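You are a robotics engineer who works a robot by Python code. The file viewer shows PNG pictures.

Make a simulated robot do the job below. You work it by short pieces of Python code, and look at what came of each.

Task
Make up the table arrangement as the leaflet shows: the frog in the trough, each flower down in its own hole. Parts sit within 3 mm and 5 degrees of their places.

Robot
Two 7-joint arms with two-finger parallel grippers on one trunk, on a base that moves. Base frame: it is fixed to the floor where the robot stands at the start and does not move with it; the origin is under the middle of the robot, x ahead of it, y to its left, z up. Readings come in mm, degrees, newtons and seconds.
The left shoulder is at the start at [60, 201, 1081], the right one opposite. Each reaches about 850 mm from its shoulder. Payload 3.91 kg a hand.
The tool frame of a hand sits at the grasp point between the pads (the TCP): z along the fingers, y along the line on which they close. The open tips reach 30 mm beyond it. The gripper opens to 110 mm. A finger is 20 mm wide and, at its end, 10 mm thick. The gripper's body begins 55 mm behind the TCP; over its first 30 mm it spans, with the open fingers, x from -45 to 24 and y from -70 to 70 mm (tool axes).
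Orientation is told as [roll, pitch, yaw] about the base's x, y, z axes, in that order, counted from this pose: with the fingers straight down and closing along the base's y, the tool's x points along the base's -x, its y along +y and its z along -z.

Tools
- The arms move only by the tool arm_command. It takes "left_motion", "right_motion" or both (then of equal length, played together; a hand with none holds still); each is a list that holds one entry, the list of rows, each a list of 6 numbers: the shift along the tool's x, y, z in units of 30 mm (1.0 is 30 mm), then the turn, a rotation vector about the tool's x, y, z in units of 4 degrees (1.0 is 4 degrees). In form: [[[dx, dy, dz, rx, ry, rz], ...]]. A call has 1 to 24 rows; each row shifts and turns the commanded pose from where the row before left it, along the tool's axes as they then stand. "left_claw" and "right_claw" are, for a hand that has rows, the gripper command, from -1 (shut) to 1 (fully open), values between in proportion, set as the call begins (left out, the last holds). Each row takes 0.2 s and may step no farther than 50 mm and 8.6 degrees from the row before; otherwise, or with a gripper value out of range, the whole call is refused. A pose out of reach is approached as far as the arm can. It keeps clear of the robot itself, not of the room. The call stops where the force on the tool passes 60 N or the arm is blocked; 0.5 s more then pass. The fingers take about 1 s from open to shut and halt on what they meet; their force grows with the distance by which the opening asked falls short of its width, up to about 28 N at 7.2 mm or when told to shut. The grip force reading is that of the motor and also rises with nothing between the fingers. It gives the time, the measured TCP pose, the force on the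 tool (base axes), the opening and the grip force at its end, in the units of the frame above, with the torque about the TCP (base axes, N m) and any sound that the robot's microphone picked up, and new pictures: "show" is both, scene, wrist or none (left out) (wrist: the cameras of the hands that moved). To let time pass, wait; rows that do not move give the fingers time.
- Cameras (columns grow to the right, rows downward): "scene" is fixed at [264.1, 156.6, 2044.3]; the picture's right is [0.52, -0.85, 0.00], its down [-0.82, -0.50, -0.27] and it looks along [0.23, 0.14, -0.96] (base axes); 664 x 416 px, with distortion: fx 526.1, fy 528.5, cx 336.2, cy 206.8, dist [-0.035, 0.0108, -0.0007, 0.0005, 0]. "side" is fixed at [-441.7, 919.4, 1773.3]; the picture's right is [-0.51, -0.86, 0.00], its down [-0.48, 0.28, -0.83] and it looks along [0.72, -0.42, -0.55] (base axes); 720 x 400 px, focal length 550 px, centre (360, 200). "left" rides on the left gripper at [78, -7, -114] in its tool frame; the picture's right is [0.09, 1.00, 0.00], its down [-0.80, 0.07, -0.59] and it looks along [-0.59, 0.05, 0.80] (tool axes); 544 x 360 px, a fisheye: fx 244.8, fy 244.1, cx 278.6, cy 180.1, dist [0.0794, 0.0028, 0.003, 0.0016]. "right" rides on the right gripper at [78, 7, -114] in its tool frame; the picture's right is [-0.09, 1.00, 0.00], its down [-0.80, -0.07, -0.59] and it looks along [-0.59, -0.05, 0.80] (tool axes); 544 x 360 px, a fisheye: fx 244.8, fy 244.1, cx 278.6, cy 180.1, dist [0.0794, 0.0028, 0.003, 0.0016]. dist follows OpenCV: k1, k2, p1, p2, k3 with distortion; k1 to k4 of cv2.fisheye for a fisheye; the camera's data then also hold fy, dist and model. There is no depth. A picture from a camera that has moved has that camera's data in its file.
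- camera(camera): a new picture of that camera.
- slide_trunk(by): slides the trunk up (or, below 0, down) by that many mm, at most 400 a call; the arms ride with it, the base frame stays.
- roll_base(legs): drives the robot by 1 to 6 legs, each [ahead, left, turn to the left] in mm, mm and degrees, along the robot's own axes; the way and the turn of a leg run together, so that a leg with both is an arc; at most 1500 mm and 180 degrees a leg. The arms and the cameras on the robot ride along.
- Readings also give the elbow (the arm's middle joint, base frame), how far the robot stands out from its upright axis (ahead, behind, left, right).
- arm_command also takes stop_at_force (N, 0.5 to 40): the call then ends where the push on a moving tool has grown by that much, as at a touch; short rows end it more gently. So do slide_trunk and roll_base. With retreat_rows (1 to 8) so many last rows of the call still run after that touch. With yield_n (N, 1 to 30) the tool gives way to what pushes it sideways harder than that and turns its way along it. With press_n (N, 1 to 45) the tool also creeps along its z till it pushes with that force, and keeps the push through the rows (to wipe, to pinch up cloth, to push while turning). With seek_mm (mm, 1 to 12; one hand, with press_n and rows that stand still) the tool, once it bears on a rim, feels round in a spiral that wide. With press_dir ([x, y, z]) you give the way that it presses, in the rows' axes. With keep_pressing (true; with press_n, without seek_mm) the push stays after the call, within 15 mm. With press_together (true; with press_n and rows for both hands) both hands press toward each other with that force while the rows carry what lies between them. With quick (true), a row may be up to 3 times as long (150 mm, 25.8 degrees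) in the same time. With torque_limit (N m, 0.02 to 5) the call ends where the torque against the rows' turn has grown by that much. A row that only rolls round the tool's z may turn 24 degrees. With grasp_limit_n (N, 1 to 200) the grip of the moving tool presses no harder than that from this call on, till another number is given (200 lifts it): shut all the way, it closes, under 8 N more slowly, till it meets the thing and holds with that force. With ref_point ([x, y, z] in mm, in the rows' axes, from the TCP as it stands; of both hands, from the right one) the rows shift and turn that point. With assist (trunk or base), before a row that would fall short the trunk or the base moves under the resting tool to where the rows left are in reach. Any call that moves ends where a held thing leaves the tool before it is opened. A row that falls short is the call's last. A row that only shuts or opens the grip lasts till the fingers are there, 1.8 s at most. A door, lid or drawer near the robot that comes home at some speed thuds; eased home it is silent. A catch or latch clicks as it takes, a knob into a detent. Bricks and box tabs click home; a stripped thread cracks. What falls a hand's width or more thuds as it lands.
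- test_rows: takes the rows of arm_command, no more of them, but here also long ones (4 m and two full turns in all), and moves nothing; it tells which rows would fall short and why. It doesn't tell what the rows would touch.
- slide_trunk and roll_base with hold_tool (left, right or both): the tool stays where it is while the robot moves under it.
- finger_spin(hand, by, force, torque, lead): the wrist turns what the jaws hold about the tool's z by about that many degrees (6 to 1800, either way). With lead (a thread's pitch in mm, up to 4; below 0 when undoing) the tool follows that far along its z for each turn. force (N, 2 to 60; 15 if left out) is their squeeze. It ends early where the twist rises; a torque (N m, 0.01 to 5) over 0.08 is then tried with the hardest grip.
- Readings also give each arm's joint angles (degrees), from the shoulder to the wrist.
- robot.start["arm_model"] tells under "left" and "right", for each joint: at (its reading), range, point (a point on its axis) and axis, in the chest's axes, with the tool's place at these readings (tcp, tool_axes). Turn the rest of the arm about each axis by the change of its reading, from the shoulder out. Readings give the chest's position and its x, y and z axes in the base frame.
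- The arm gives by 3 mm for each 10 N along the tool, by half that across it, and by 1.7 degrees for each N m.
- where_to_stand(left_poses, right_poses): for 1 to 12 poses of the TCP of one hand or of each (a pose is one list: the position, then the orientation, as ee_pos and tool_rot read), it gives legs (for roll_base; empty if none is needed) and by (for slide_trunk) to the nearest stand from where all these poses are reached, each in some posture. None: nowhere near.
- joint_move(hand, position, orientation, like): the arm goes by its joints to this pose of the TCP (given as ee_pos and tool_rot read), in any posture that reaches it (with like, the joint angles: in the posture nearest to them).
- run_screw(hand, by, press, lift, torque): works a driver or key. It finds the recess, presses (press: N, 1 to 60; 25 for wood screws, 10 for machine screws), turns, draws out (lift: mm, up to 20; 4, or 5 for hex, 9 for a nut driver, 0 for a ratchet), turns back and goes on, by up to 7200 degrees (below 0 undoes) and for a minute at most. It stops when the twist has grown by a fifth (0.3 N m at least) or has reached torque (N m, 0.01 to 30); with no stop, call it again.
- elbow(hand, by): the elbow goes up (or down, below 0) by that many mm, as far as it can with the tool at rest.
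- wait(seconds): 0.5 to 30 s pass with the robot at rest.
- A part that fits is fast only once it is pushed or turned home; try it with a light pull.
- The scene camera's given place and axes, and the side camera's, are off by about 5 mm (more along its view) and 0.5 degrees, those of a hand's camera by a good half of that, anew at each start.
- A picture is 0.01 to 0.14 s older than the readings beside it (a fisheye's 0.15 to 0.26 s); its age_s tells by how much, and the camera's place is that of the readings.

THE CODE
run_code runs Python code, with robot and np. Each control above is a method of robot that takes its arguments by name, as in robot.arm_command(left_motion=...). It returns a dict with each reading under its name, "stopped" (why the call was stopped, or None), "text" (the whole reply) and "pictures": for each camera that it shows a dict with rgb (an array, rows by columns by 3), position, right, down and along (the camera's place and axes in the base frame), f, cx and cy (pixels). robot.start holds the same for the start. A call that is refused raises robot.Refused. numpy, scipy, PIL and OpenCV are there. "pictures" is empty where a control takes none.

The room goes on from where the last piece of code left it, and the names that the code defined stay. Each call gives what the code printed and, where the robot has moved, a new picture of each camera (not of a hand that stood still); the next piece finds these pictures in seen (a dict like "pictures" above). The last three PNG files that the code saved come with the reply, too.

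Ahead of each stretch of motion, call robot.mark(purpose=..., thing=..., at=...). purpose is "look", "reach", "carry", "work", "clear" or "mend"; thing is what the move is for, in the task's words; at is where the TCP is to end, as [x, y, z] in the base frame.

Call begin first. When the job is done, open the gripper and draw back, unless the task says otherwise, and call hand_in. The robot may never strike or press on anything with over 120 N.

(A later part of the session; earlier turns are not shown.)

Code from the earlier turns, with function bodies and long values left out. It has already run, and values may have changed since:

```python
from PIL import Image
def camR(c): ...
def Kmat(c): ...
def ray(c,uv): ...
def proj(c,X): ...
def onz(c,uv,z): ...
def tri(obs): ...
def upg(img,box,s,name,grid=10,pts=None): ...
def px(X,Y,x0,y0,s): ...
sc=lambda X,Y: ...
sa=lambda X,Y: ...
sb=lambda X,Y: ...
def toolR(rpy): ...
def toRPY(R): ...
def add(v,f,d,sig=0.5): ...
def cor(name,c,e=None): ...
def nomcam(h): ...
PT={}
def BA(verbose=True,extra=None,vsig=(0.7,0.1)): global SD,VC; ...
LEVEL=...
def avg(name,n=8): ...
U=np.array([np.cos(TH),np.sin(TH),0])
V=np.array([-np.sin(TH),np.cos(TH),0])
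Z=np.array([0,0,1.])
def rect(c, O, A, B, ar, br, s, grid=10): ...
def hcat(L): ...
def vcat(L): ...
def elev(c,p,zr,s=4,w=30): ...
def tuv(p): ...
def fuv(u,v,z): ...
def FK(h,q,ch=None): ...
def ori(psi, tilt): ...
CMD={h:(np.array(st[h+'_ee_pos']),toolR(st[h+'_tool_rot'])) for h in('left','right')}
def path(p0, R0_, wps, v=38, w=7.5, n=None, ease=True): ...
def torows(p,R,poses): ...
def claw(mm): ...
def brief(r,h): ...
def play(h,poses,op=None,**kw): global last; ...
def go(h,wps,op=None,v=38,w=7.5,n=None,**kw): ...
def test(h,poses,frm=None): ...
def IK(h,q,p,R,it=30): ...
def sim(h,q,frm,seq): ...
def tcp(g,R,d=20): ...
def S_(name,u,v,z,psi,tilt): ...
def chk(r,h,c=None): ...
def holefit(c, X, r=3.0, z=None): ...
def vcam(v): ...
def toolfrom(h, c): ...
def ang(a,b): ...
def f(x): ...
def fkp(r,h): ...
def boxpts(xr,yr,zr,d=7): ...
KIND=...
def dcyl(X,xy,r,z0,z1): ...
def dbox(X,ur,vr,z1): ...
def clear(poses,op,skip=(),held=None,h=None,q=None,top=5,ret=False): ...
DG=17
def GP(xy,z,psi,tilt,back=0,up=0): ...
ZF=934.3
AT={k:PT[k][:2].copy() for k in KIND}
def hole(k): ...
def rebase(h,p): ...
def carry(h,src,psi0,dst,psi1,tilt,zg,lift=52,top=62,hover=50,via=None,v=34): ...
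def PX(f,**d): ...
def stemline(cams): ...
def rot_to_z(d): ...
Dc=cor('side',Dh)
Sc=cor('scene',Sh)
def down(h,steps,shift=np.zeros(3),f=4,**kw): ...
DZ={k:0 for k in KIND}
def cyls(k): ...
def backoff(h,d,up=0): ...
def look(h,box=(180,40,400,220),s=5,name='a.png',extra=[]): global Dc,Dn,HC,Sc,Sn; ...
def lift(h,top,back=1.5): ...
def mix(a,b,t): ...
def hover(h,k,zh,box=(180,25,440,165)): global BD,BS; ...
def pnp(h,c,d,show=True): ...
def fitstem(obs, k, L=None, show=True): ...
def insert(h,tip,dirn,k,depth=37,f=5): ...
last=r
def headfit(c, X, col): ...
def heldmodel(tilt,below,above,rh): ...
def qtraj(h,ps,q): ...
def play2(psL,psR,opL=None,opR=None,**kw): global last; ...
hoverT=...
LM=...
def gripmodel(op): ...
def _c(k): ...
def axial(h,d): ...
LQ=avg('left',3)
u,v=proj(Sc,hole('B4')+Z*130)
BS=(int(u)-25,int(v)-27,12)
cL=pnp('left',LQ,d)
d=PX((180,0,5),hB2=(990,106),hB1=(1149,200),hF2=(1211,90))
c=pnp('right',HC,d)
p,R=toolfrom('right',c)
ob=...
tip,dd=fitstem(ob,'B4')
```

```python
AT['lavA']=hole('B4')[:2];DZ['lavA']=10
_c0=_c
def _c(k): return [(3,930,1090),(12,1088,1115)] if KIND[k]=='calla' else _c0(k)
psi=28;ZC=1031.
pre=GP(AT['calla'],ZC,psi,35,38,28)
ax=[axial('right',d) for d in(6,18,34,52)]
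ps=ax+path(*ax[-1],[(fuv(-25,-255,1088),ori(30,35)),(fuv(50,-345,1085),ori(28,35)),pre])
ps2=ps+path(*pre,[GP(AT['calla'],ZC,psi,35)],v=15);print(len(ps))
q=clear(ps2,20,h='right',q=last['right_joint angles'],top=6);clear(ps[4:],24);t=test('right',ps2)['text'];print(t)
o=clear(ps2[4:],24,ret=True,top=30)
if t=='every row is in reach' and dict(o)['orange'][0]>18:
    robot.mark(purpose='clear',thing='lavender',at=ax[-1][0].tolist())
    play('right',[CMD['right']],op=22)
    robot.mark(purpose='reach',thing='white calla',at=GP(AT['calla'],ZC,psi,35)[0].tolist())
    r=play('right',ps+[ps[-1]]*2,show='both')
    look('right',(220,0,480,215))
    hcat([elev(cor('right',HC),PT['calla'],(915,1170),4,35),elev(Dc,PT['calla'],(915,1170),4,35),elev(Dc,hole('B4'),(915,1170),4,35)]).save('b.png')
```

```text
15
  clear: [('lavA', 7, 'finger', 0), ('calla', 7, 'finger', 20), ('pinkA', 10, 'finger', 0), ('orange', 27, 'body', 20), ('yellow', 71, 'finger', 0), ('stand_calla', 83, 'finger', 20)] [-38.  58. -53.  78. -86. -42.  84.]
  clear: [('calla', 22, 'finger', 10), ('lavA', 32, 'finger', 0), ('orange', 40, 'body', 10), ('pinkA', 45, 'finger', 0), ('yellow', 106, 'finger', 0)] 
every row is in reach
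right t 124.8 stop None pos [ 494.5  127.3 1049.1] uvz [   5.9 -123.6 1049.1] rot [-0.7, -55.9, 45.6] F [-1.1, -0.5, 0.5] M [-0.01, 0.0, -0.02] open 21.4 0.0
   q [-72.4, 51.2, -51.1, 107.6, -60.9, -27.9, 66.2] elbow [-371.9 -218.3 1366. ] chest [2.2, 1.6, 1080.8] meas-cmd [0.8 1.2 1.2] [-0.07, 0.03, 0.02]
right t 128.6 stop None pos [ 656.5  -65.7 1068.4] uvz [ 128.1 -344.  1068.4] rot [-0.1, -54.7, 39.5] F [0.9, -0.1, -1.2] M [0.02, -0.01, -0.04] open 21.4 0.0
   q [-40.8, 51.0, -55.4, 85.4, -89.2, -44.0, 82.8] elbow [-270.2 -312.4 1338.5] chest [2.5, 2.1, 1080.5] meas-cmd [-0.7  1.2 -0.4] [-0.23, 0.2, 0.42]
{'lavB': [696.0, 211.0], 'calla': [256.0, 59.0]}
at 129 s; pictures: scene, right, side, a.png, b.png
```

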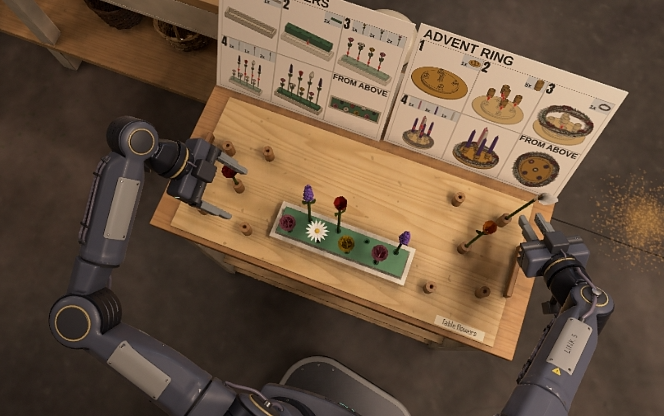

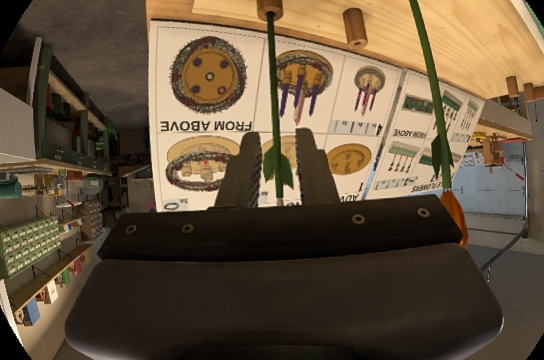

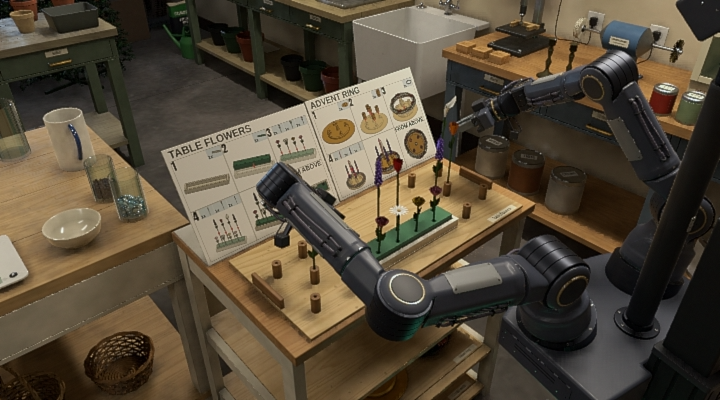

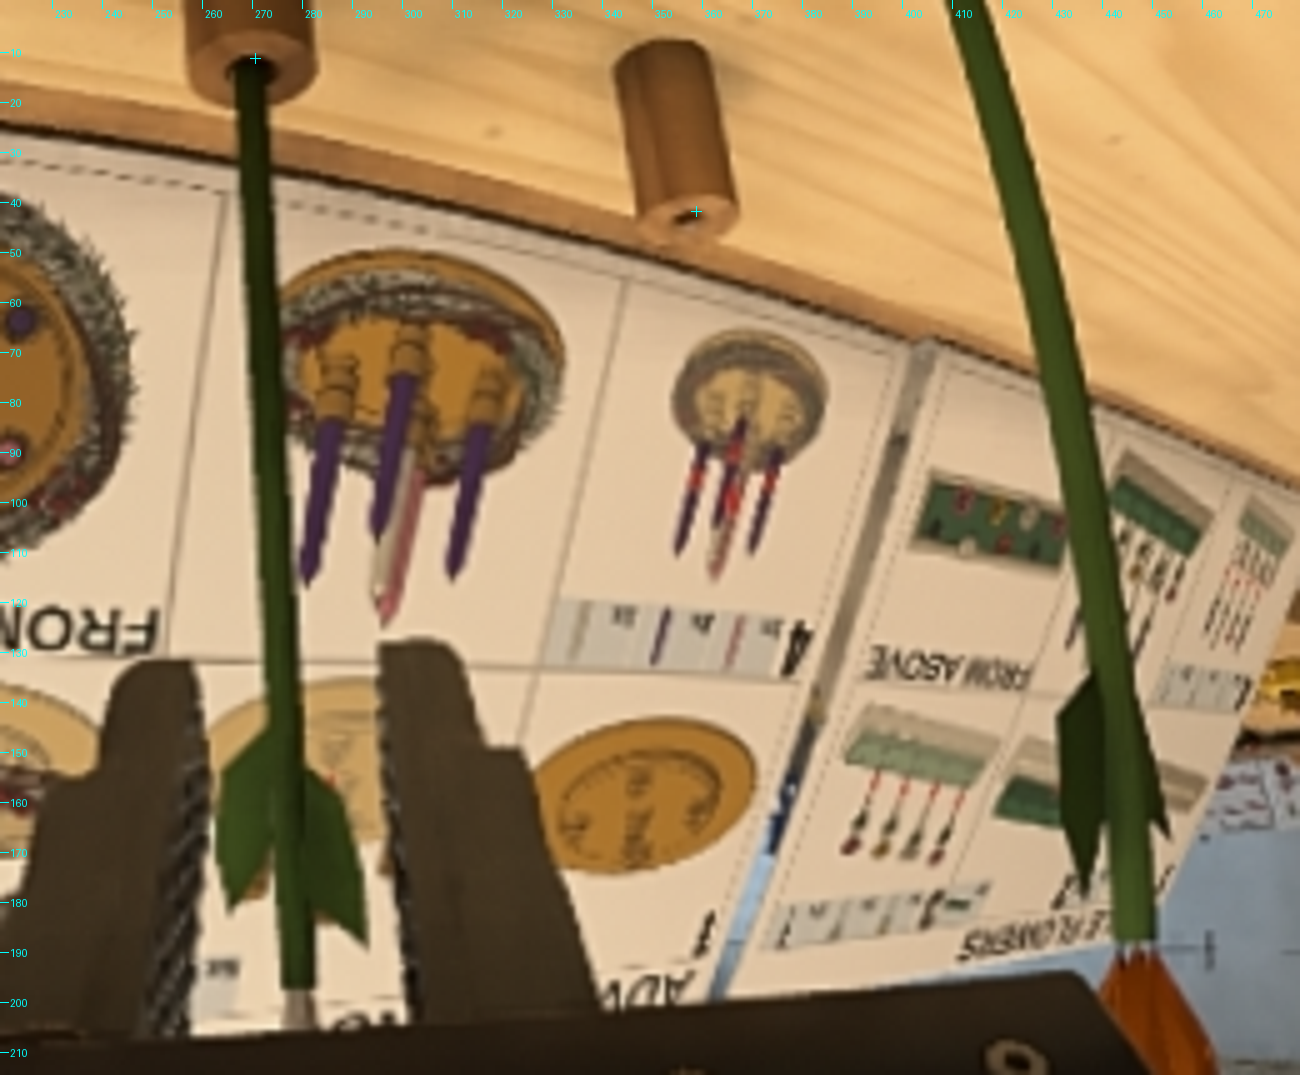

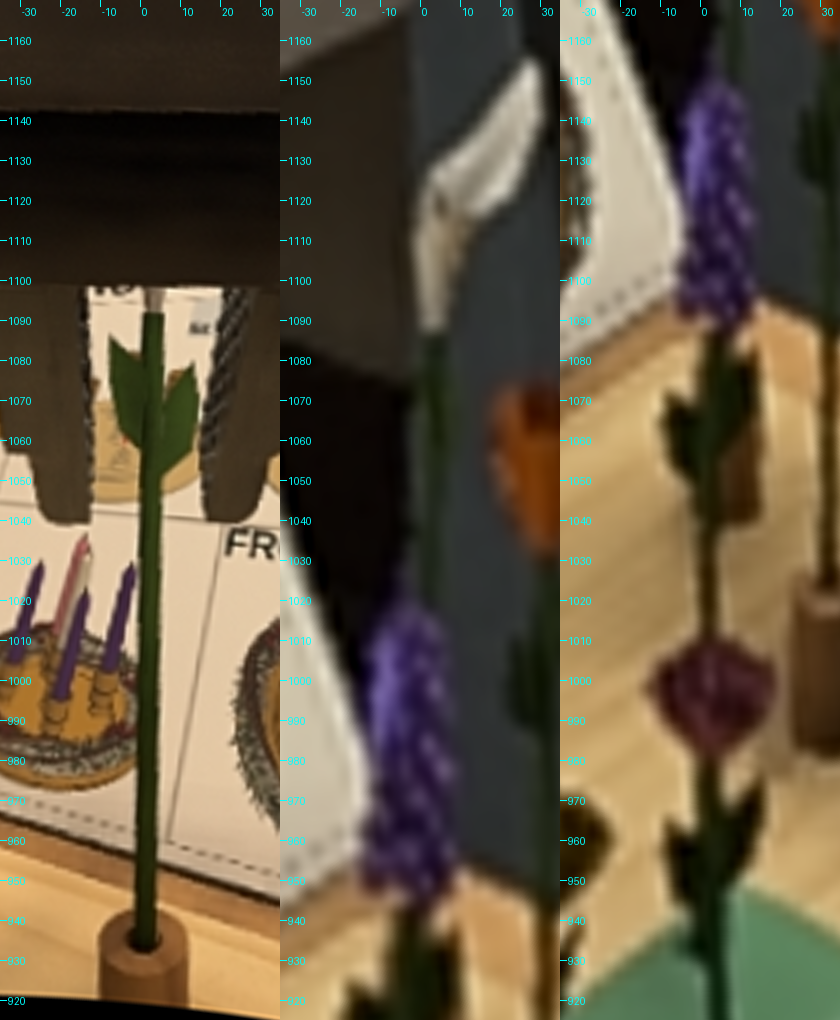

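```python
c=pnp('right',HC,PX((220,0,5),calla=(252,67),lavB=(688,217)))
p,R=toolfrom('right',c);print('tool',p,np.round(toRPY(R),2).tolist(),'cmd',CMD['right'][0],'stand in tool',(PT['calla']-p)@R)
at=stemline([(c,(px(252,130,220,0,5),px(297,970,220,0,5))),(Dc,(proj(Dc,PT['calla']),proj(Dc,PT['calla']+Z*158+3.0*np.array(Dc['right']))))])
off=at(1031)-PT['calla'];print(tuv(at(1031))-tuv(PT['calla']))
rebase('right',p)
xy=AT['calla']+0.5*np.clip(off[:2],-2,2)
go('right',[GP(xy,ZC,psi,35,16,9),GP(xy,ZC,psi,35)],v=16)
r=play('right',[CMD['right']],op=0,show='both')
src,dst=AT['calla'],hole('B3')
hm=heldmodel(35,139,118,12)+[('spathe',np.array([ori(0,35).T@(-22*U-17*V+110*Z)+[0,0,DG]]),16)]
for a in(-6,4):
    ps=lift('right',58,0)
    ps+=path(*ps[-1],[GP(fuv(172,-312,0),1165,26,35),GP(fuv(150,-235,0),1212,20,35),GP(fuv(70,-95,0),1212,a+5,35),GP(fuv(24,-52,0),1170,a,35),GP(dst,ZC+54,a,35)],v=36)
    print(a,len(ps));q=clear(ps,5,skip=('calla',),held=hm[1:],h='right',q=last['right_joint angles'],top=5);t=test('right',ps)['text'];print(t)
    clear(ps[5:],5,skip=('calla',),held=hm,top=6)
    q=clear([GP(dst,ZC+11,a,35,b_,b_*.7) for b_ in (0,10,20,40)],20,skip=('calla',),top=4,h='right',q=q)
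```

```text
pnp [0.33, 0.48, -2.49, 0.07, 0.15, -0.01] res {'calla': [-0.1, 0.0], 'lavB': [0.1, -0.0]}
tool [ 655.5  -67.8 1070.8] [-0.2, -54.82, 39.55] cmd [ 657.2  -66.9 1068.8] stand in tool [ 82.1  -0.4 123.7]
[-0.6 -2.3 98.5]
right t 130.3 stop None pos [ 690.8  -42.5 1038. ] uvz [ 166.2 -327.7 1038. ] rot [-0.2, -54.6, 39.5] F [-1.1, -0.5, 0.2] M [0.02, 0.0, 0.0] open 21.4 0.1
   q [-37.1, 58.0, -52.1, 77.7, -86.6, -42.2, 84.2] elbow [-238.5 -307.9 1307.2] chest [2.7, 2.2, 1080.5] meas-cmd [ 4.1  1.5 -2.8] [-0.34, 0.24, 0.34]
right t 131.0 stop None pos [ 688.6  -42.5 1039.6] uvz [ 164.  -327.3 1039.6] rot [0.0, -54.7, 38.7] F [0.2, 1.2, 0.9] M [0.1, 0.06, 0.02] open 5.0 28.1
   q [-37.3, 58.0, -52.2, 77.9, -86.6, -41.8, 84.6] elbow [-238.9 -306.6 1307.1] chest [2.6, 2.4, 1080.5] meas-cmd [ 1.9  1.5 -1.2] [-0.19, 0.23, -0.3]
-6 21
  clear: [('red', 26, 'body', 20), ('orange', 28, 'body', 0), ('lavA', 37, 'finger', 18), ('pinkA', 43, 'finger', 20), ('yellow', 49, 'finger', 20)] [ -94.  112. -117.   85.  -90.  -63.  172.]
right hand would fall short: row 16, 17, 18 (row 16: joint 7 at its end (1 is at the shoulder); short by 25.0 mm and 2.0 degrees; another posture of the arm reaches the last pose; with assist the robot looks for a place from which the rows are in reach)
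  clear: [('frog', 11, 'stem', 15), ('trough', 24, 'stem', 15), ('pinkA', 26, 'stem', 15), ('red', 26, 'body', 15), ('orange', 31, 'body', 0), ('yellow', 34, 'stem', 15)] 
  clear: [('pinkA', 4, 'finger', 0), ('yellow', 11, 'finger', 0), ('red', 26, 'body', 0), ('lavA', 38, 'finger', 0)] [-101.  115. -114.   92.  -90.  -63.  172.]
4 21
  clear: [('orange', 28, 'body', 0), ('lavA', 30, 'body', 19), ('red', 35, 'finger', 20), ('pinkA', 44, 'finger', 20), ('yellow', 48, 'finger', 20)] [ -99.   91.  -91.   91. -100.  -39.  168.]
right hand would fall short: row 18, 19, 20, 21 (row 18: the arm would meet the robot's body; short by 5.0 mm and 0.0 degrees; another posture of the arm reaches the last pose; with assist the robot looks for a place from which the rows are in reach)
  clear: [('frog', 11, 'stem', 15), ('trough', 24, 'stem', 15), ('pinkA', 26, 'stem', 15), ('lavA', 30, 'body', 14), ('orange', 31, 'body', 0), ('yellow', 34, 'stem', 15)] 
  clear: [('pinkA', 7, 'finger', 0), ('yellow', 10, 'finger', 0), ('lavA', 30, 'body', 0), ('red', 37, 'body', 0)] [-106.   91.  -89.   99.  -98.  -37.  167.]
at 131 s; pictures: scene, right, side
```

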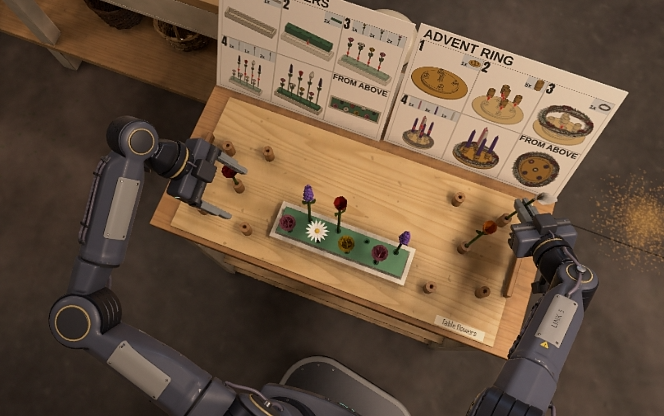

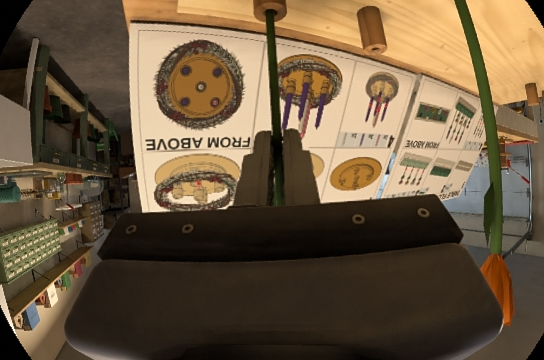

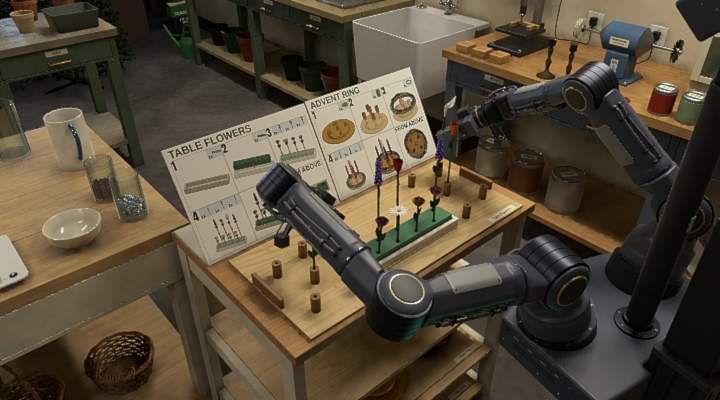

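```python
def mk(a,pm,zm):
    ps=lift('right',58,0)
    return ps+path(*ps[-1],[GP(fuv(140,-335,0),ZC+66,28,35),GP(fuv(55,-335,0),ZC+66,14,35),GP(fuv(-5,-260,0),ZC+zm,pm,35),GP(fuv(-28,-165,0),1192,a-2,35),GP(fuv(-20,-78,0),1200,a,35),GP(fuv(15,-51,0),1172,a,35),GP(dst,ZC+54,a,35)],v=38)
for a,pm,zm in((-2,-6,80),(-2,-2,95),(2,0,70)):
    ps=mk(a,pm,zm);print(a,pm,zm,len(ps))
    q=qtraj('right',ps,last['right_joint angles'])
    clear(ps[5:],5,skip=('calla',),held=hm,top=7)
    print(test('right',ps[:24])['text'] if len(ps)<=24 else test('right',ps[4::1][:24])['text'])
```

```text
-2 -6 80 23
1 [-38.  57. -53.  77. -88. -42.  87.] 0.000 [-245. -307. 1314.]
3 [-40.  55. -55.  76. -93. -44.  92.] 0.000 [-255. -305. 1323.]
5 [-42.  52. -57.  78. -95. -45.  93.] 0.000 [-270. -308. 1337.]
7 [-52.  43. -61.  96. -92. -35.  88.] 0.000 [-329. -306. 1376.]
9 [-69.  36. -65. 111. -83. -17.  87.] 0.000 [-399. -295. 1401.]
11 [-74.  29. -44. 113. -77.  20.  94.] 0.000 [-430. -326. 1413.]
13 [-77.  26. -36. 107. -63.  33.  82.] 0.000 [-446. -341. 1417.]
15 [-78.  28. -30.  98. -55.  41.  76.] 0.000 [-444. -324. 1415.]
17 [-78.  37. -26.  87. -50.  45.  74.] 0.000 [-426. -278. 1403.]
19 [-75.  47. -25.  81. -49.  41.  76.] 0.000 [-394. -235. 1381.]
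21 [-77.  52. -30.  86. -54.  33.  86.] 0.000 [-391. -206. 1366.]
22 [-77.  53. -31.  87. -55.  31.  88.] 0.000 [-391. -199. 1362.]
  clear: [('frog', 11, 'stem', 17), ('pinkA', 20, 'stem', 13), ('stand_calla', 23, 'stem', 0), ('trough', 24, 'stem', 17), ('lavA', 28, 'stem', 11), ('red', 31, 'body', 17), ('stand_lavA', 32, 'stem', 4)] 
every row is in reach
-2 -2 95 23
1 [-38.  57. -53.  77. -88. -42.  87.] 0.000 [-245. -307. 1314.]
3 [-40.  55. -55.  76. -93. -44.  92.] 0.000 [-255. -305. 1323.]
5 [-42.  52. -57.  78. -95. -45.  93.] 0.000 [-270. -308. 1337.]
7 [-52.  43. -61.  96. -92. -36.  88.] 0.000 [-328. -306. 1376.]
9 [-68.  36. -65. 111. -85. -18.  87.] 0.000 [-397. -299. 1402.]
11 [ -92.   48.  -80.  113. -111.  -14.  137.] 0.000 [-463. -205. 1379.]
13 [-103.   64.  -94.  107. -119.  -31.  159.] 0.000 [-506. -127. 1322.]
15 [-104.   74. -100.   97. -121.  -44.  172.] 0.001 [-514.  -89. 1277.]
17 [ -98.   94. -116.   86. -102.  -65.  172.] 0.054 [-472.  -38. 1174.]
19 [ -91.  104. -122.   81.  -91.  -68.  172.] 0.128 [-428.  -32. 1118.]
21 [ -95.  108. -114.   86.  -89.  -61.  172.] 0.116 [-446.  -27. 1091.]
22 [ -96.  109. -111.   87.  -89.  -58.  172.] 0.113 [-451.  -27. 1090.]
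  clear: [('frog', 11, 'stem', 17), ('pinkA', 21, 'stem', 13), ('stand_calla', 22, 'stem', 0), ('trough', 24, 'stem', 17), ('lavA', 28, 'stem', 11), ('red', 31, 'body', 17), ('yellow', 33, 'stem', 14)] 
every row is in reach
2 0 70 23
1 [-38.  57. -53.  77. -88. -42.  87.] 0.000 [-245. -307. 1314.]
3 [-40.  55. -55.  76. -93. -44.  92.] 0.000 [-255. -305. 1323.]
5 [-42.  52. -57.  78. -95. -45.  93.] 0.000 [-270. -308. 1337.]
7 [-52.  43. -61.  96. -92. -35.  88.] 0.000 [-330. -306. 1377.]
9 [-69.  36. -65. 112. -83. -18.  85.] 0.000 [-399. -298. 1402.]
11 [-82.  35. -58. 116. -75.   5.  92.] 0.000 [-441. -287. 1408.]
13 [-78.  25. -40. 110. -63.  26.  78.] 0.000 [-451. -343. 1417.]
15 [-79.  27. -33. 100. -53.  36.  71.] 0.000 [-449. -331. 1416.]
17 [-79.  36. -28.  89. -48.  40.  69.] 0.000 [-431. -284. 1406.]
19 [-76.  45. -28.  83. -47.  36.  72.] 0.000 [-399. -240. 1385.]
21 [-78.  51. -33.  89. -51.  27.  82.] 0.000 [-398. -207. 1369.]
22 [-79.  53. -34.  90. -52.  25.  85.] 0.000 [-398. -198. 1364.]
  clear: [('frog', 11, 'stem', 17), ('pinkA', 20, 'stem', 13), ('stand_calla', 23, 'stem', 0), ('trough', 24, 'stem', 17), ('lavA', 28, 'stem', 11), ('stand_lavA', 30, 'stem', 4), ('yellow', 33, 'stem', 14)] 
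every row is in reach
at 131 s; pictures: scene, side
```

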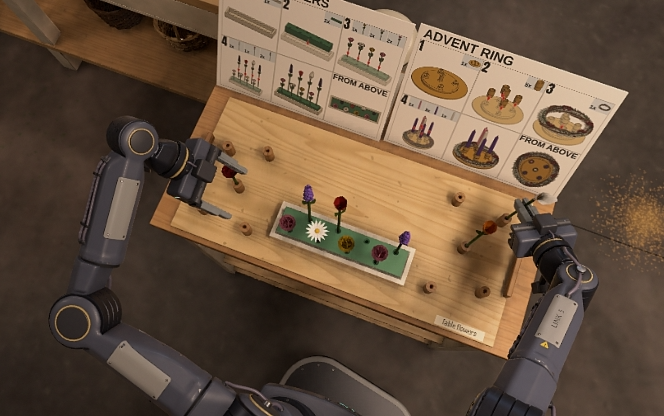

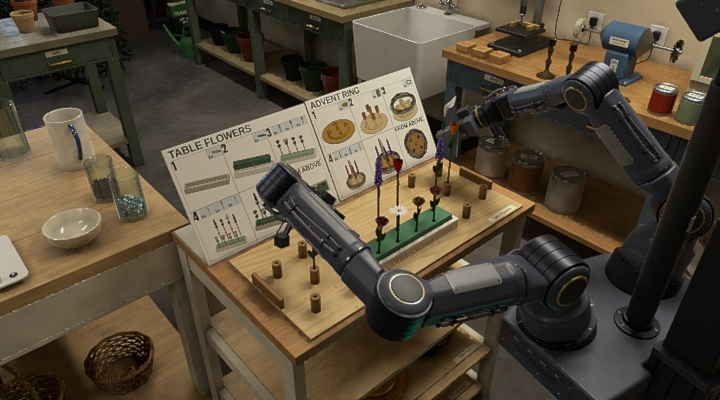

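```python
a=0
ps=lift('right',58,0)
ps+=path(*ps[-1],[GP(fuv(140,-335,0),ZC+65,27,35),GP(fuv(55,-335,0),ZC+64,10,35),GP(fuv(-8,-262,0),ZC+72,-7,35),GP(fuv(-30,-165,0),1196,a-3,35),GP(fuv(-20,-76,0),1204,a,35),GP(fuv(15,-51,0),1174,a,35),GP(dst,ZC+54,a,35)],n=18)
print(len(ps));q=qtraj('right',ps,last['right_joint angles'])
o=clear(ps[5:],5,skip=('calla',),held=hm,top=30,ret=True);print([(k,round(v[0])) for k,v in o[:9]])
t=test('right',ps)['text'];print(t)
if t=='every row is in reach' and q[5]>0 and min(d for k,(d,_,_) in o if k in KIND)>20:
    robot.mark(purpose='carry',thing='white calla',at=GP(dst,ZC+11,a,35)[0].tolist())
    r=play('right',ps,show='both')
    last=robot.wait(seconds=0.5)
    hoverT('B3')
```

```text
23
1 [-38.  57. -53.  77. -88. -42.  87.] 0.000 [-245. -307. 1314.]
3 [-40.  55. -55.  76. -93. -44.  92.] 0.000 [-255. -305. 1323.]
5 [-42.  52. -57.  78. -95. -45.  93.] 0.000 [-271. -307. 1337.]
7 [-54.  43. -61.  97. -90. -32.  89.] 0.000 [-333. -301. 1377.]
9 [-72.  38. -66. 112. -79. -13.  87.] 0.000 [-404. -285. 1400.]
11 [-81.  34. -53. 114. -72.  16.  95.] 0.000 [-440. -292. 1409.]
13 [-82.  27. -42. 108. -60.  30.  80.] 0.000 [-456. -330. 1417.]
15 [-82.  29. -35.  98. -52.  39.  72.] 0.000 [-453. -320. 1415.]
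17 [-81.  37. -30.  87. -46.  42.  70.] 0.000 [-434. -274. 1404.]
19 [-77.  47. -30.  82. -45.  38.  72.] 0.000 [-402. -232. 1382.]
21 [-79.  53. -34.  88. -49.  29.  82.] 0.000 [-401. -200. 1365.]
22 [-80.  54. -35.  89. -50.  27.  84.] 0.000 [-401. -191. 1360.]
[('frog', 11), ('stand_calla', 22), ('pinkA', 23), ('trough', 24), ('stand_lavA', 28), ('lavA', 29), ('red', 33), ('yellow', 33), ('orange', 34)]
every row is in reach
right t 136.1 stop None pos [ 480.8  200.4 1092.7] uvz [   6.4  -49.2 1092.7] rot [-0.5, -54.8, 11.3] F [-1.0, 0.3, -0.5] M [-0.03, 0.0, 0.01] open 4.5 28.4
   q [-79.9, 54.1, -35.5, 88.4, -48.9, 27.1, 83.6] elbow [-401.5 -191.1 1359.1] chest [1.7, 3.6, 1081.6] meas-cmd [ 3.3  1.6 -2.1] [-0.32, 0.14, -0.11]
{}
(239, 117, 8) (393, 119, 10)
at 137 s; pictures: scene, right, side, a.png, b.png, c.png
```

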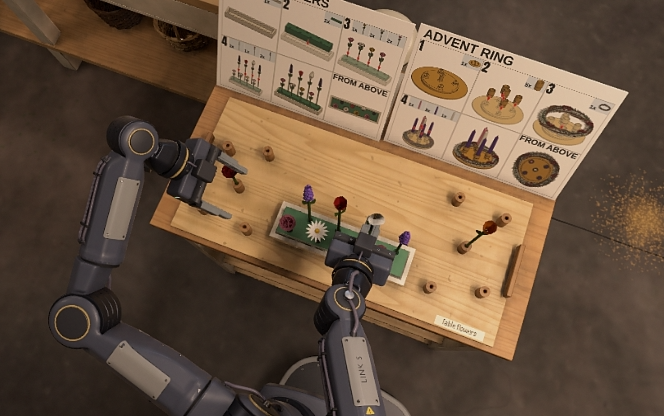

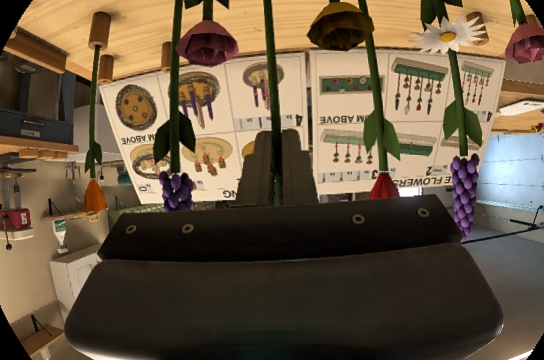

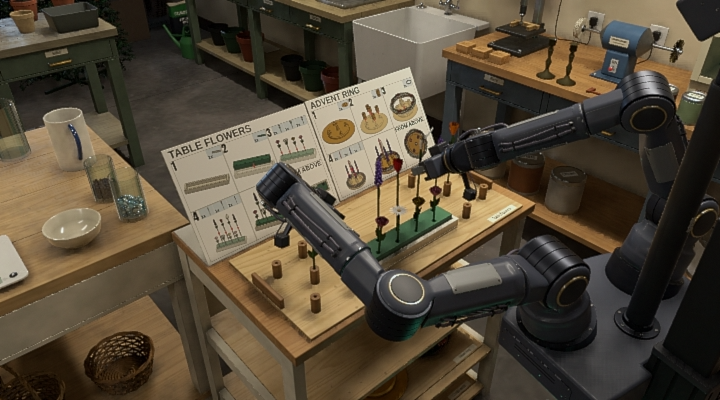

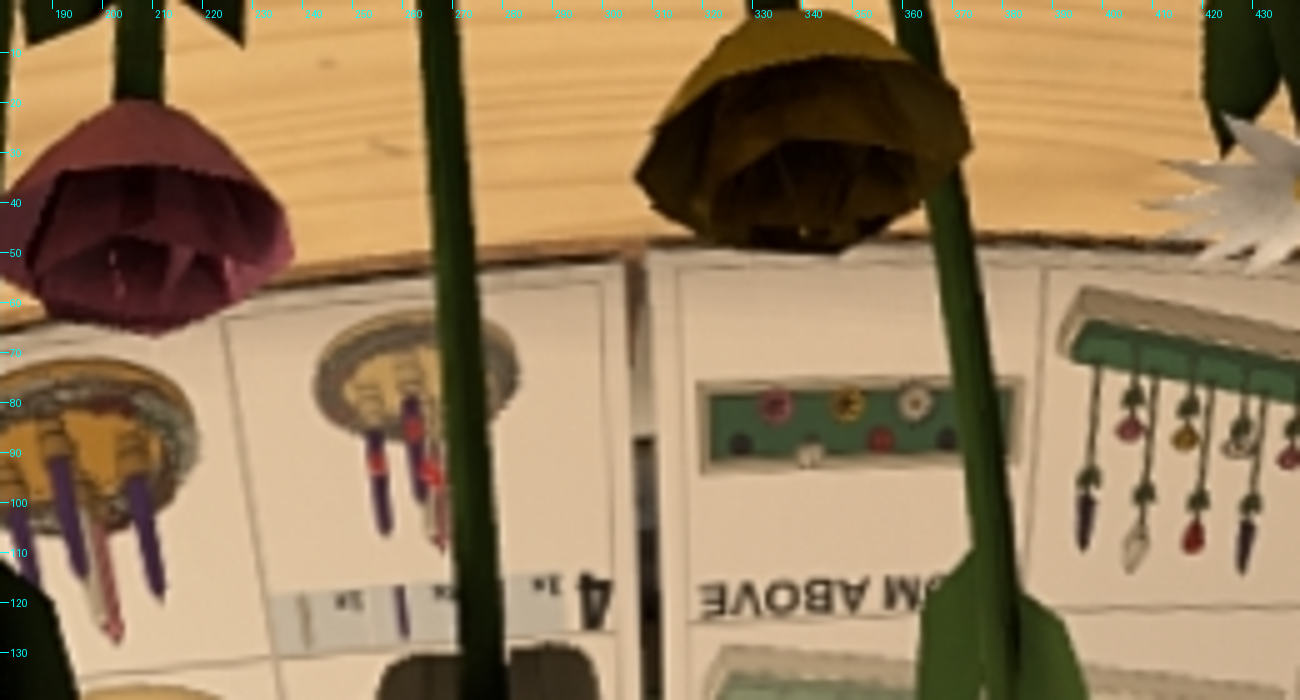

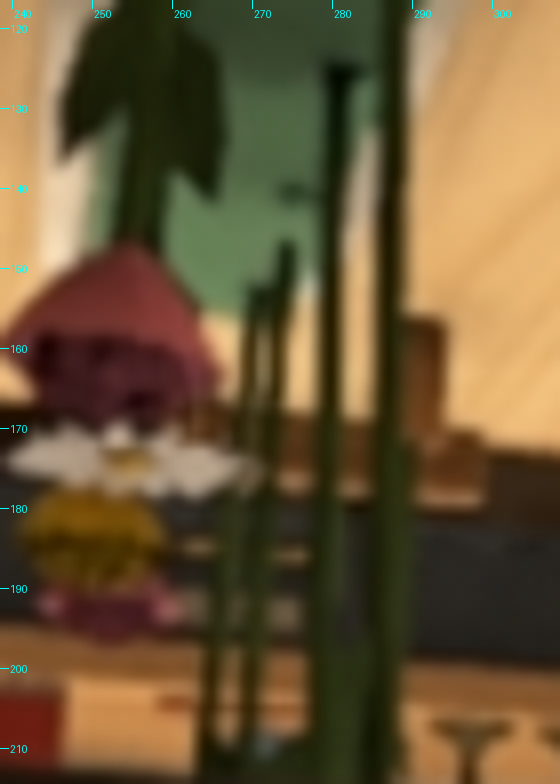

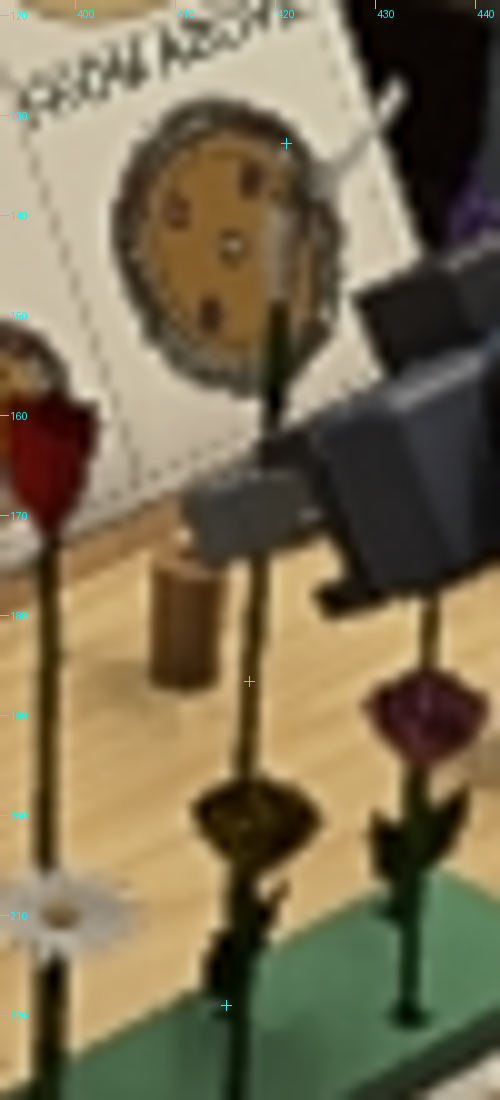

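```python
c=cor('right',HC)
upg(HC['rgb'],(80,20,190,95),8,'t1.png',pts=proj(c,[PT[k] for k in LEVEL[3]]));upg(HC['rgb'],(450,0,510,75),8,'t2.png',pts=proj(c,[PT[k] for k in LEVEL[3]]))
hcat([Image.open('t1.png'),Image.open('t2.png')]).save('a.png')
u,v=proj(Sc,hole('B3')+Z*200);BS=(int(u)-25,int(v)-25,12)
upg(Sn['rgb'],(BS[0],BS[1],BS[0]+50,BS[1]+50),12,'b.png',pts=proj(Sc,[hole('B3')+Z*z for z in(150,200)]));print(BS)
print({k:proj(c,PT[k]) for k in('orange','calla','lavB','yellow')})
```

```text
(348, 194, 12)
{'orange': array([97.2, 45.5]), 'calla': array([104.4,  80.9]), 'lavB': array([168.3,  69.1]), 'yellow': array([480.8,  41.1])}
at 137 s; pictures: t2.png, a.png, b.png
```

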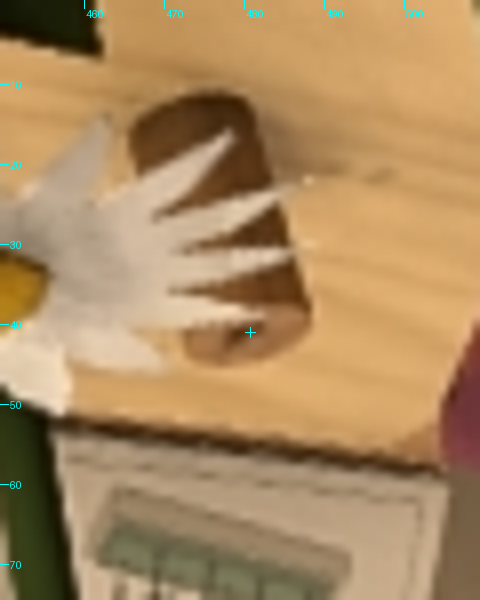

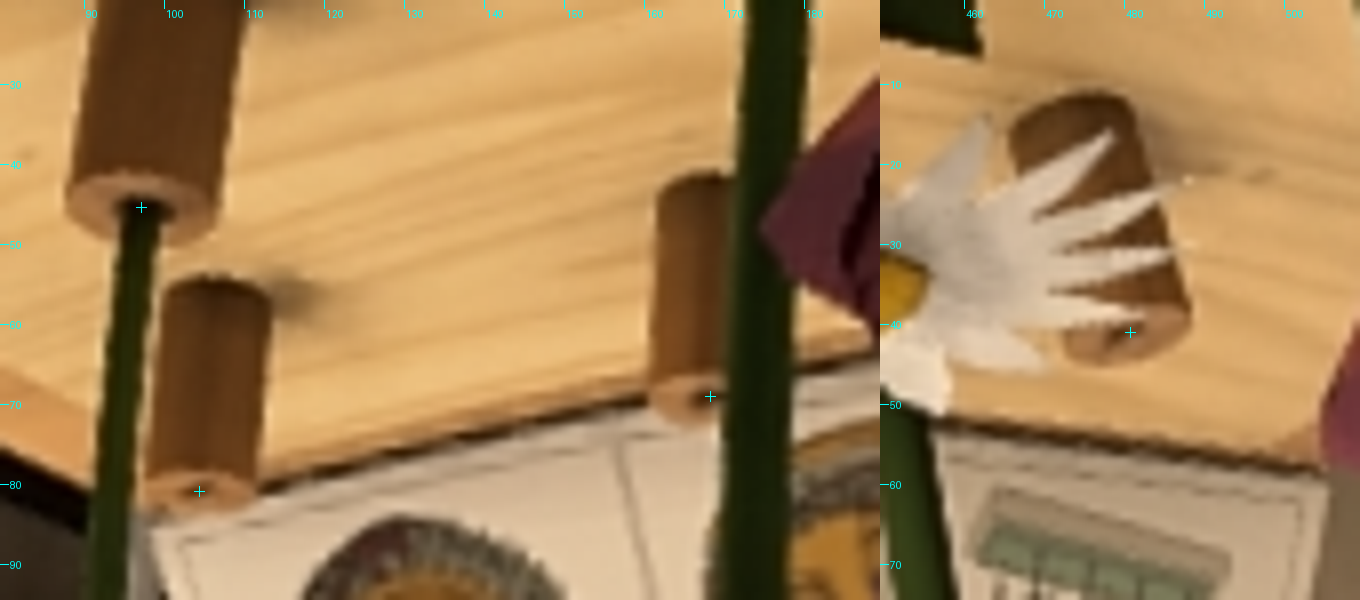

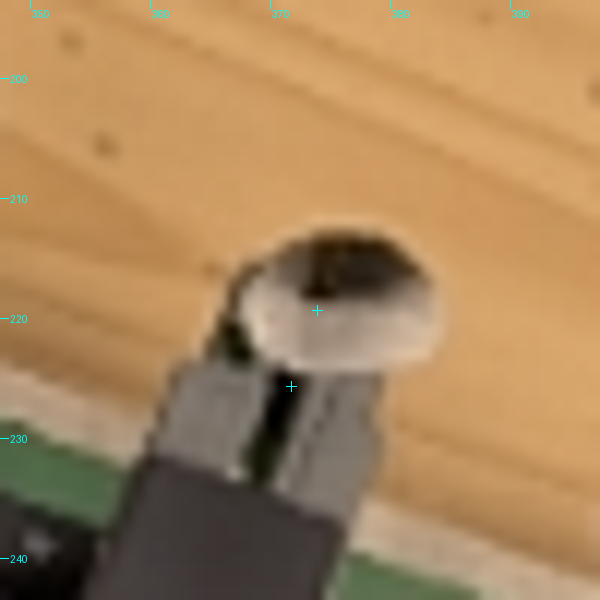

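```python
d=dict(LM);d.pop('hB2');d.pop('hB4');d.update(PX(BL,hB3=(294,192)))
cL=pnp('left',LQ,d)
d=PX((80,20,8),orange=(142,209),calla=(199,491),lavB=(708,397));d.update(PX((450,0,8),yellow=(248,333)))
c=pnp('right',HC,d)
p,R=toolfrom('right',c);print('tool',p,np.round(toRPY(R),2).tolist(),'cmd',CMD['right'][0],toRPY(CMD['right'][1]))
ob=[(cL,px(287,238,*BL),'tip',.7),(cL,px(285,280,*BL),'line',.25),(cL,px(277,400,*BL),'line',.25),(cL,px(251,700,*BL),'line',.3),
    (Dc,px(257,590,*BD),'line',.25),(Dc,px(247,750,*BD),'line',.25),(Dc,px(271,415,*BD),'line',.3),(Dc,px(278,315,*BD),'line',.3),
    (c,px(440,20,180,0,5),'line',.6),(c,px(480,620,180,0,5),'line',.6)]
tip,dd=fitstem(ob,'B3');print('tip in tool',(tip-p)@R,dd@R*100)
```

```text
pnp [-1.4, 2.56, -1.29, -0.09, 0.01, -0.18] res {'hF1': [0.0, -0.1], 'hB3': [-0.2, 0.4], 'orange': [0.0, 0.0], 'calla': [0.1, -0.3], 'lavB': [0.0, 0.0]}
pnp [0.55, -0.06, -0.46, -0.03, -0.01, -0.02] res {'orange': [-0.1, -0.1], 'calla': [0.0, 0.0], 'lavB': [0.2, 0.0], 'yellow': [-0.0, 0.0]}
tool [ 480.   200.1 1094.5] [-0.44, -54.84, 11.18] cmd [ 477.5  198.8 1094.8] [ -0. -55.  11.]
tip-hole uvz [-0.2  0.2 11. ] lean uv deg [-0.5  0.2] sd [0.4 0.5 1.4 0.6 0.5] res [ 0.3  0.   0.2 -0.7  0.3 -0.2  0.6  0.1 -0.1 -0.1  0. ]
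tip in tool [115.7   0.2  94.9] [-81.3  -0.2 -58.2]
at 137 s; pictures: none, as the robot has not moved
```

```python
rebase('right',p)
r=insert('right',tip,dd,'B3',depth=36,f=4.5)
```

```text
right t 139.6 stop stopped in row 13 (right hand): the force on the tool changed by as much as was asked; the commanded pose now lies on the row's line, as far along as the tool got pos [ 484.1  200.  1050.4] uvz [   9.5  -50.2 1050.4] rot [0.4, -54.4, 10.4] F [0.2, 0.4, -0.1] M [0.02, 0.01, 0.0] open 4.9 28.2
   q [-81.2, 59.8, -39.2, 90.8, -50.0, 20.6, 90.1] elbow [-397.  -161.5 1341.2] chest [1.7, 3.6, 1081.5] meas-cmd [ 2.6  0.2 -0.7] [0.05, 0.16, -0.27]
tip depth about 32.5
at 140 s; pictures: scene, right, side
```

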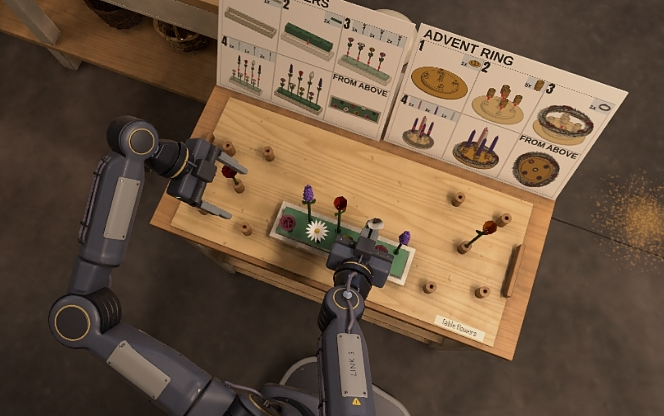

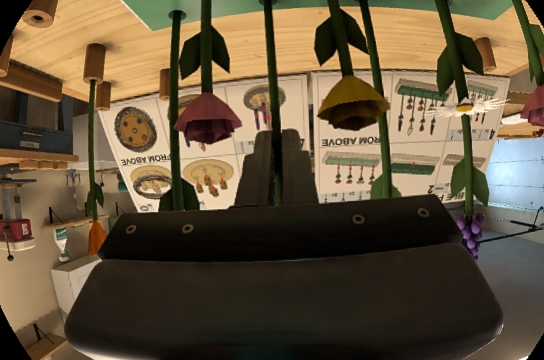

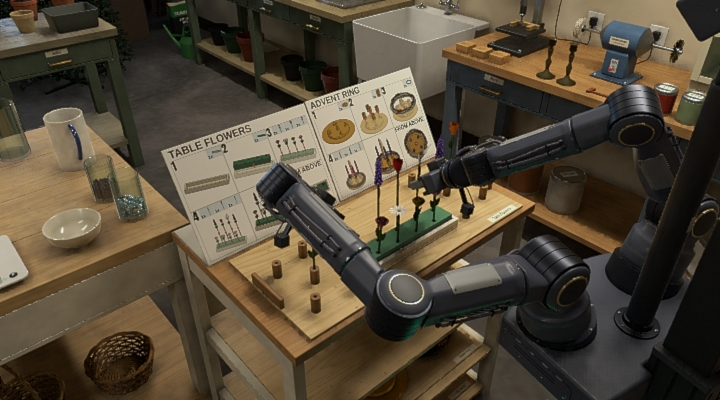

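```python
AT['calla']=hole('B3')[:2];DZ['calla']=10
ax=[axial('right',d) for d in(6,18,34,52,72)]
END=(fuv(-135,-80,1140),ori(0,37))
ps=path(*ax[-1],[END],v=30)
clear(ax,19);clear(ps,70);t=test('right',ax+ps)['text'];print(t)
if t=='every row is in reach':
    robot.mark(purpose='clear',thing='white calla',at=END[0].tolist())
    play('right',[CMD['right']],op=20)
    play('right',ax)
    r=play('right',ps+[ps[-1]]*2,op=110,show='both')
    last=robot.wait(seconds=2.0)
    look('right',(130,0,480,215),4);LQ=avg('left',4)
    hcat([elev(Dc,hole(k),(915,1175),4,32) for k in('B1','B2','B3','B4')]).save('b.png')
    rect(Sc,fuv(0,0,ZF),-V,U,(-170,190),(-55,110),3.6).save('c.png')
```

```text
clear: [('calla', 6, 'finger', 0), ('pinkA', 7, 'finger', 0), ('yellow', 12, 'finger', 0), ('red', 33, 'body', 0), ('lavA', 35, 'body', 0)] 
  clear: [('yellow', 36, 'finger', 0), ('pinkA', 38, 'finger', 0), ('lavA', 39, 'finger', 0), ('red', 40, 'finger', 0), ('calla', 46, 'finger', 0)] 
every row is in reach
right t 140.4 stop None pos [ 482.2  199.7 1051.1] uvz [   7.6  -50.2 1051.1] rot [0.3, -54.5, 10.7] F [-0.3, 0.9, -0.6] M [-0.01, 0.02, 0.0] open 19.6 0.0
   q [-81.3, 59.7, -39.1, 90.8, -49.9, 20.7, 90.0] elbow [-401.7 -163.3 1341.1] chest [1.7, 3.7, 1081.6] meas-cmd [ 0.7 -0.1  0. ] [0.01, 0.05, -0.06]
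right t 142.0 stop None pos [ 425.7  188.1 1093.3] uvz [ -50.   -50.8 1093.3] rot [0.4, -54.5, 10.6] F [-0.1, -1.6, 0.3] M [-0.01, 0.0, -0.01] open 19.6 0.1
   q [-89.4, 50.8, -39.4, 97.5, -48.9, 26.9, 88.8] elbow [-446.4 -196.4 1369.7] chest [1.6, 3.6, 1081.6] meas-cmd [ 1.7 -0.4  0.5] [0.07, 0.06, -0.07]
right t 143.8 stop None pos [ 348.7  145.8 1139.7] uvz [-133.7  -77.6 1139.7] rot [-0.7, -52.8, 11.7] F [0.2, 1.3, 0.7] M [0.03, 0.0, -0.03] open 109.6 0.0
   q [-100.7, 35.8, -40.0, 107.4, -48.1, 37.7, 86.1] elbow [-499.7 -266.1 1407.2] chest [1.4, 3.3, 1081.6] meas-cmd [ 0.8  2.6 -0.3] [-0.45, 0.11, 0.14]
{'pinkB': [1400.0, 242.0], 'yellow': [1231.0, 245.0], 'red': [151.0, 63.0], 'lavB': [340.0, 319.0], 'calla': [133.0, 343.0], 'orange': [170.0, 242.0], 'hF1': [1173.0, 27.0], 'hF2': [984.0, 10.0], 'hF3': [774.0, 7.0], 'hF4': [556.0, 18.0], 'hB1': [1042.0, 81.0], 'hB2': [859.0, 75.0], 'hB3': [662.0, 80.0], 'hB4': [465.0, 97.0]}
at 146 s; pictures: scene, right, side, a.png, b.png, c.png
```

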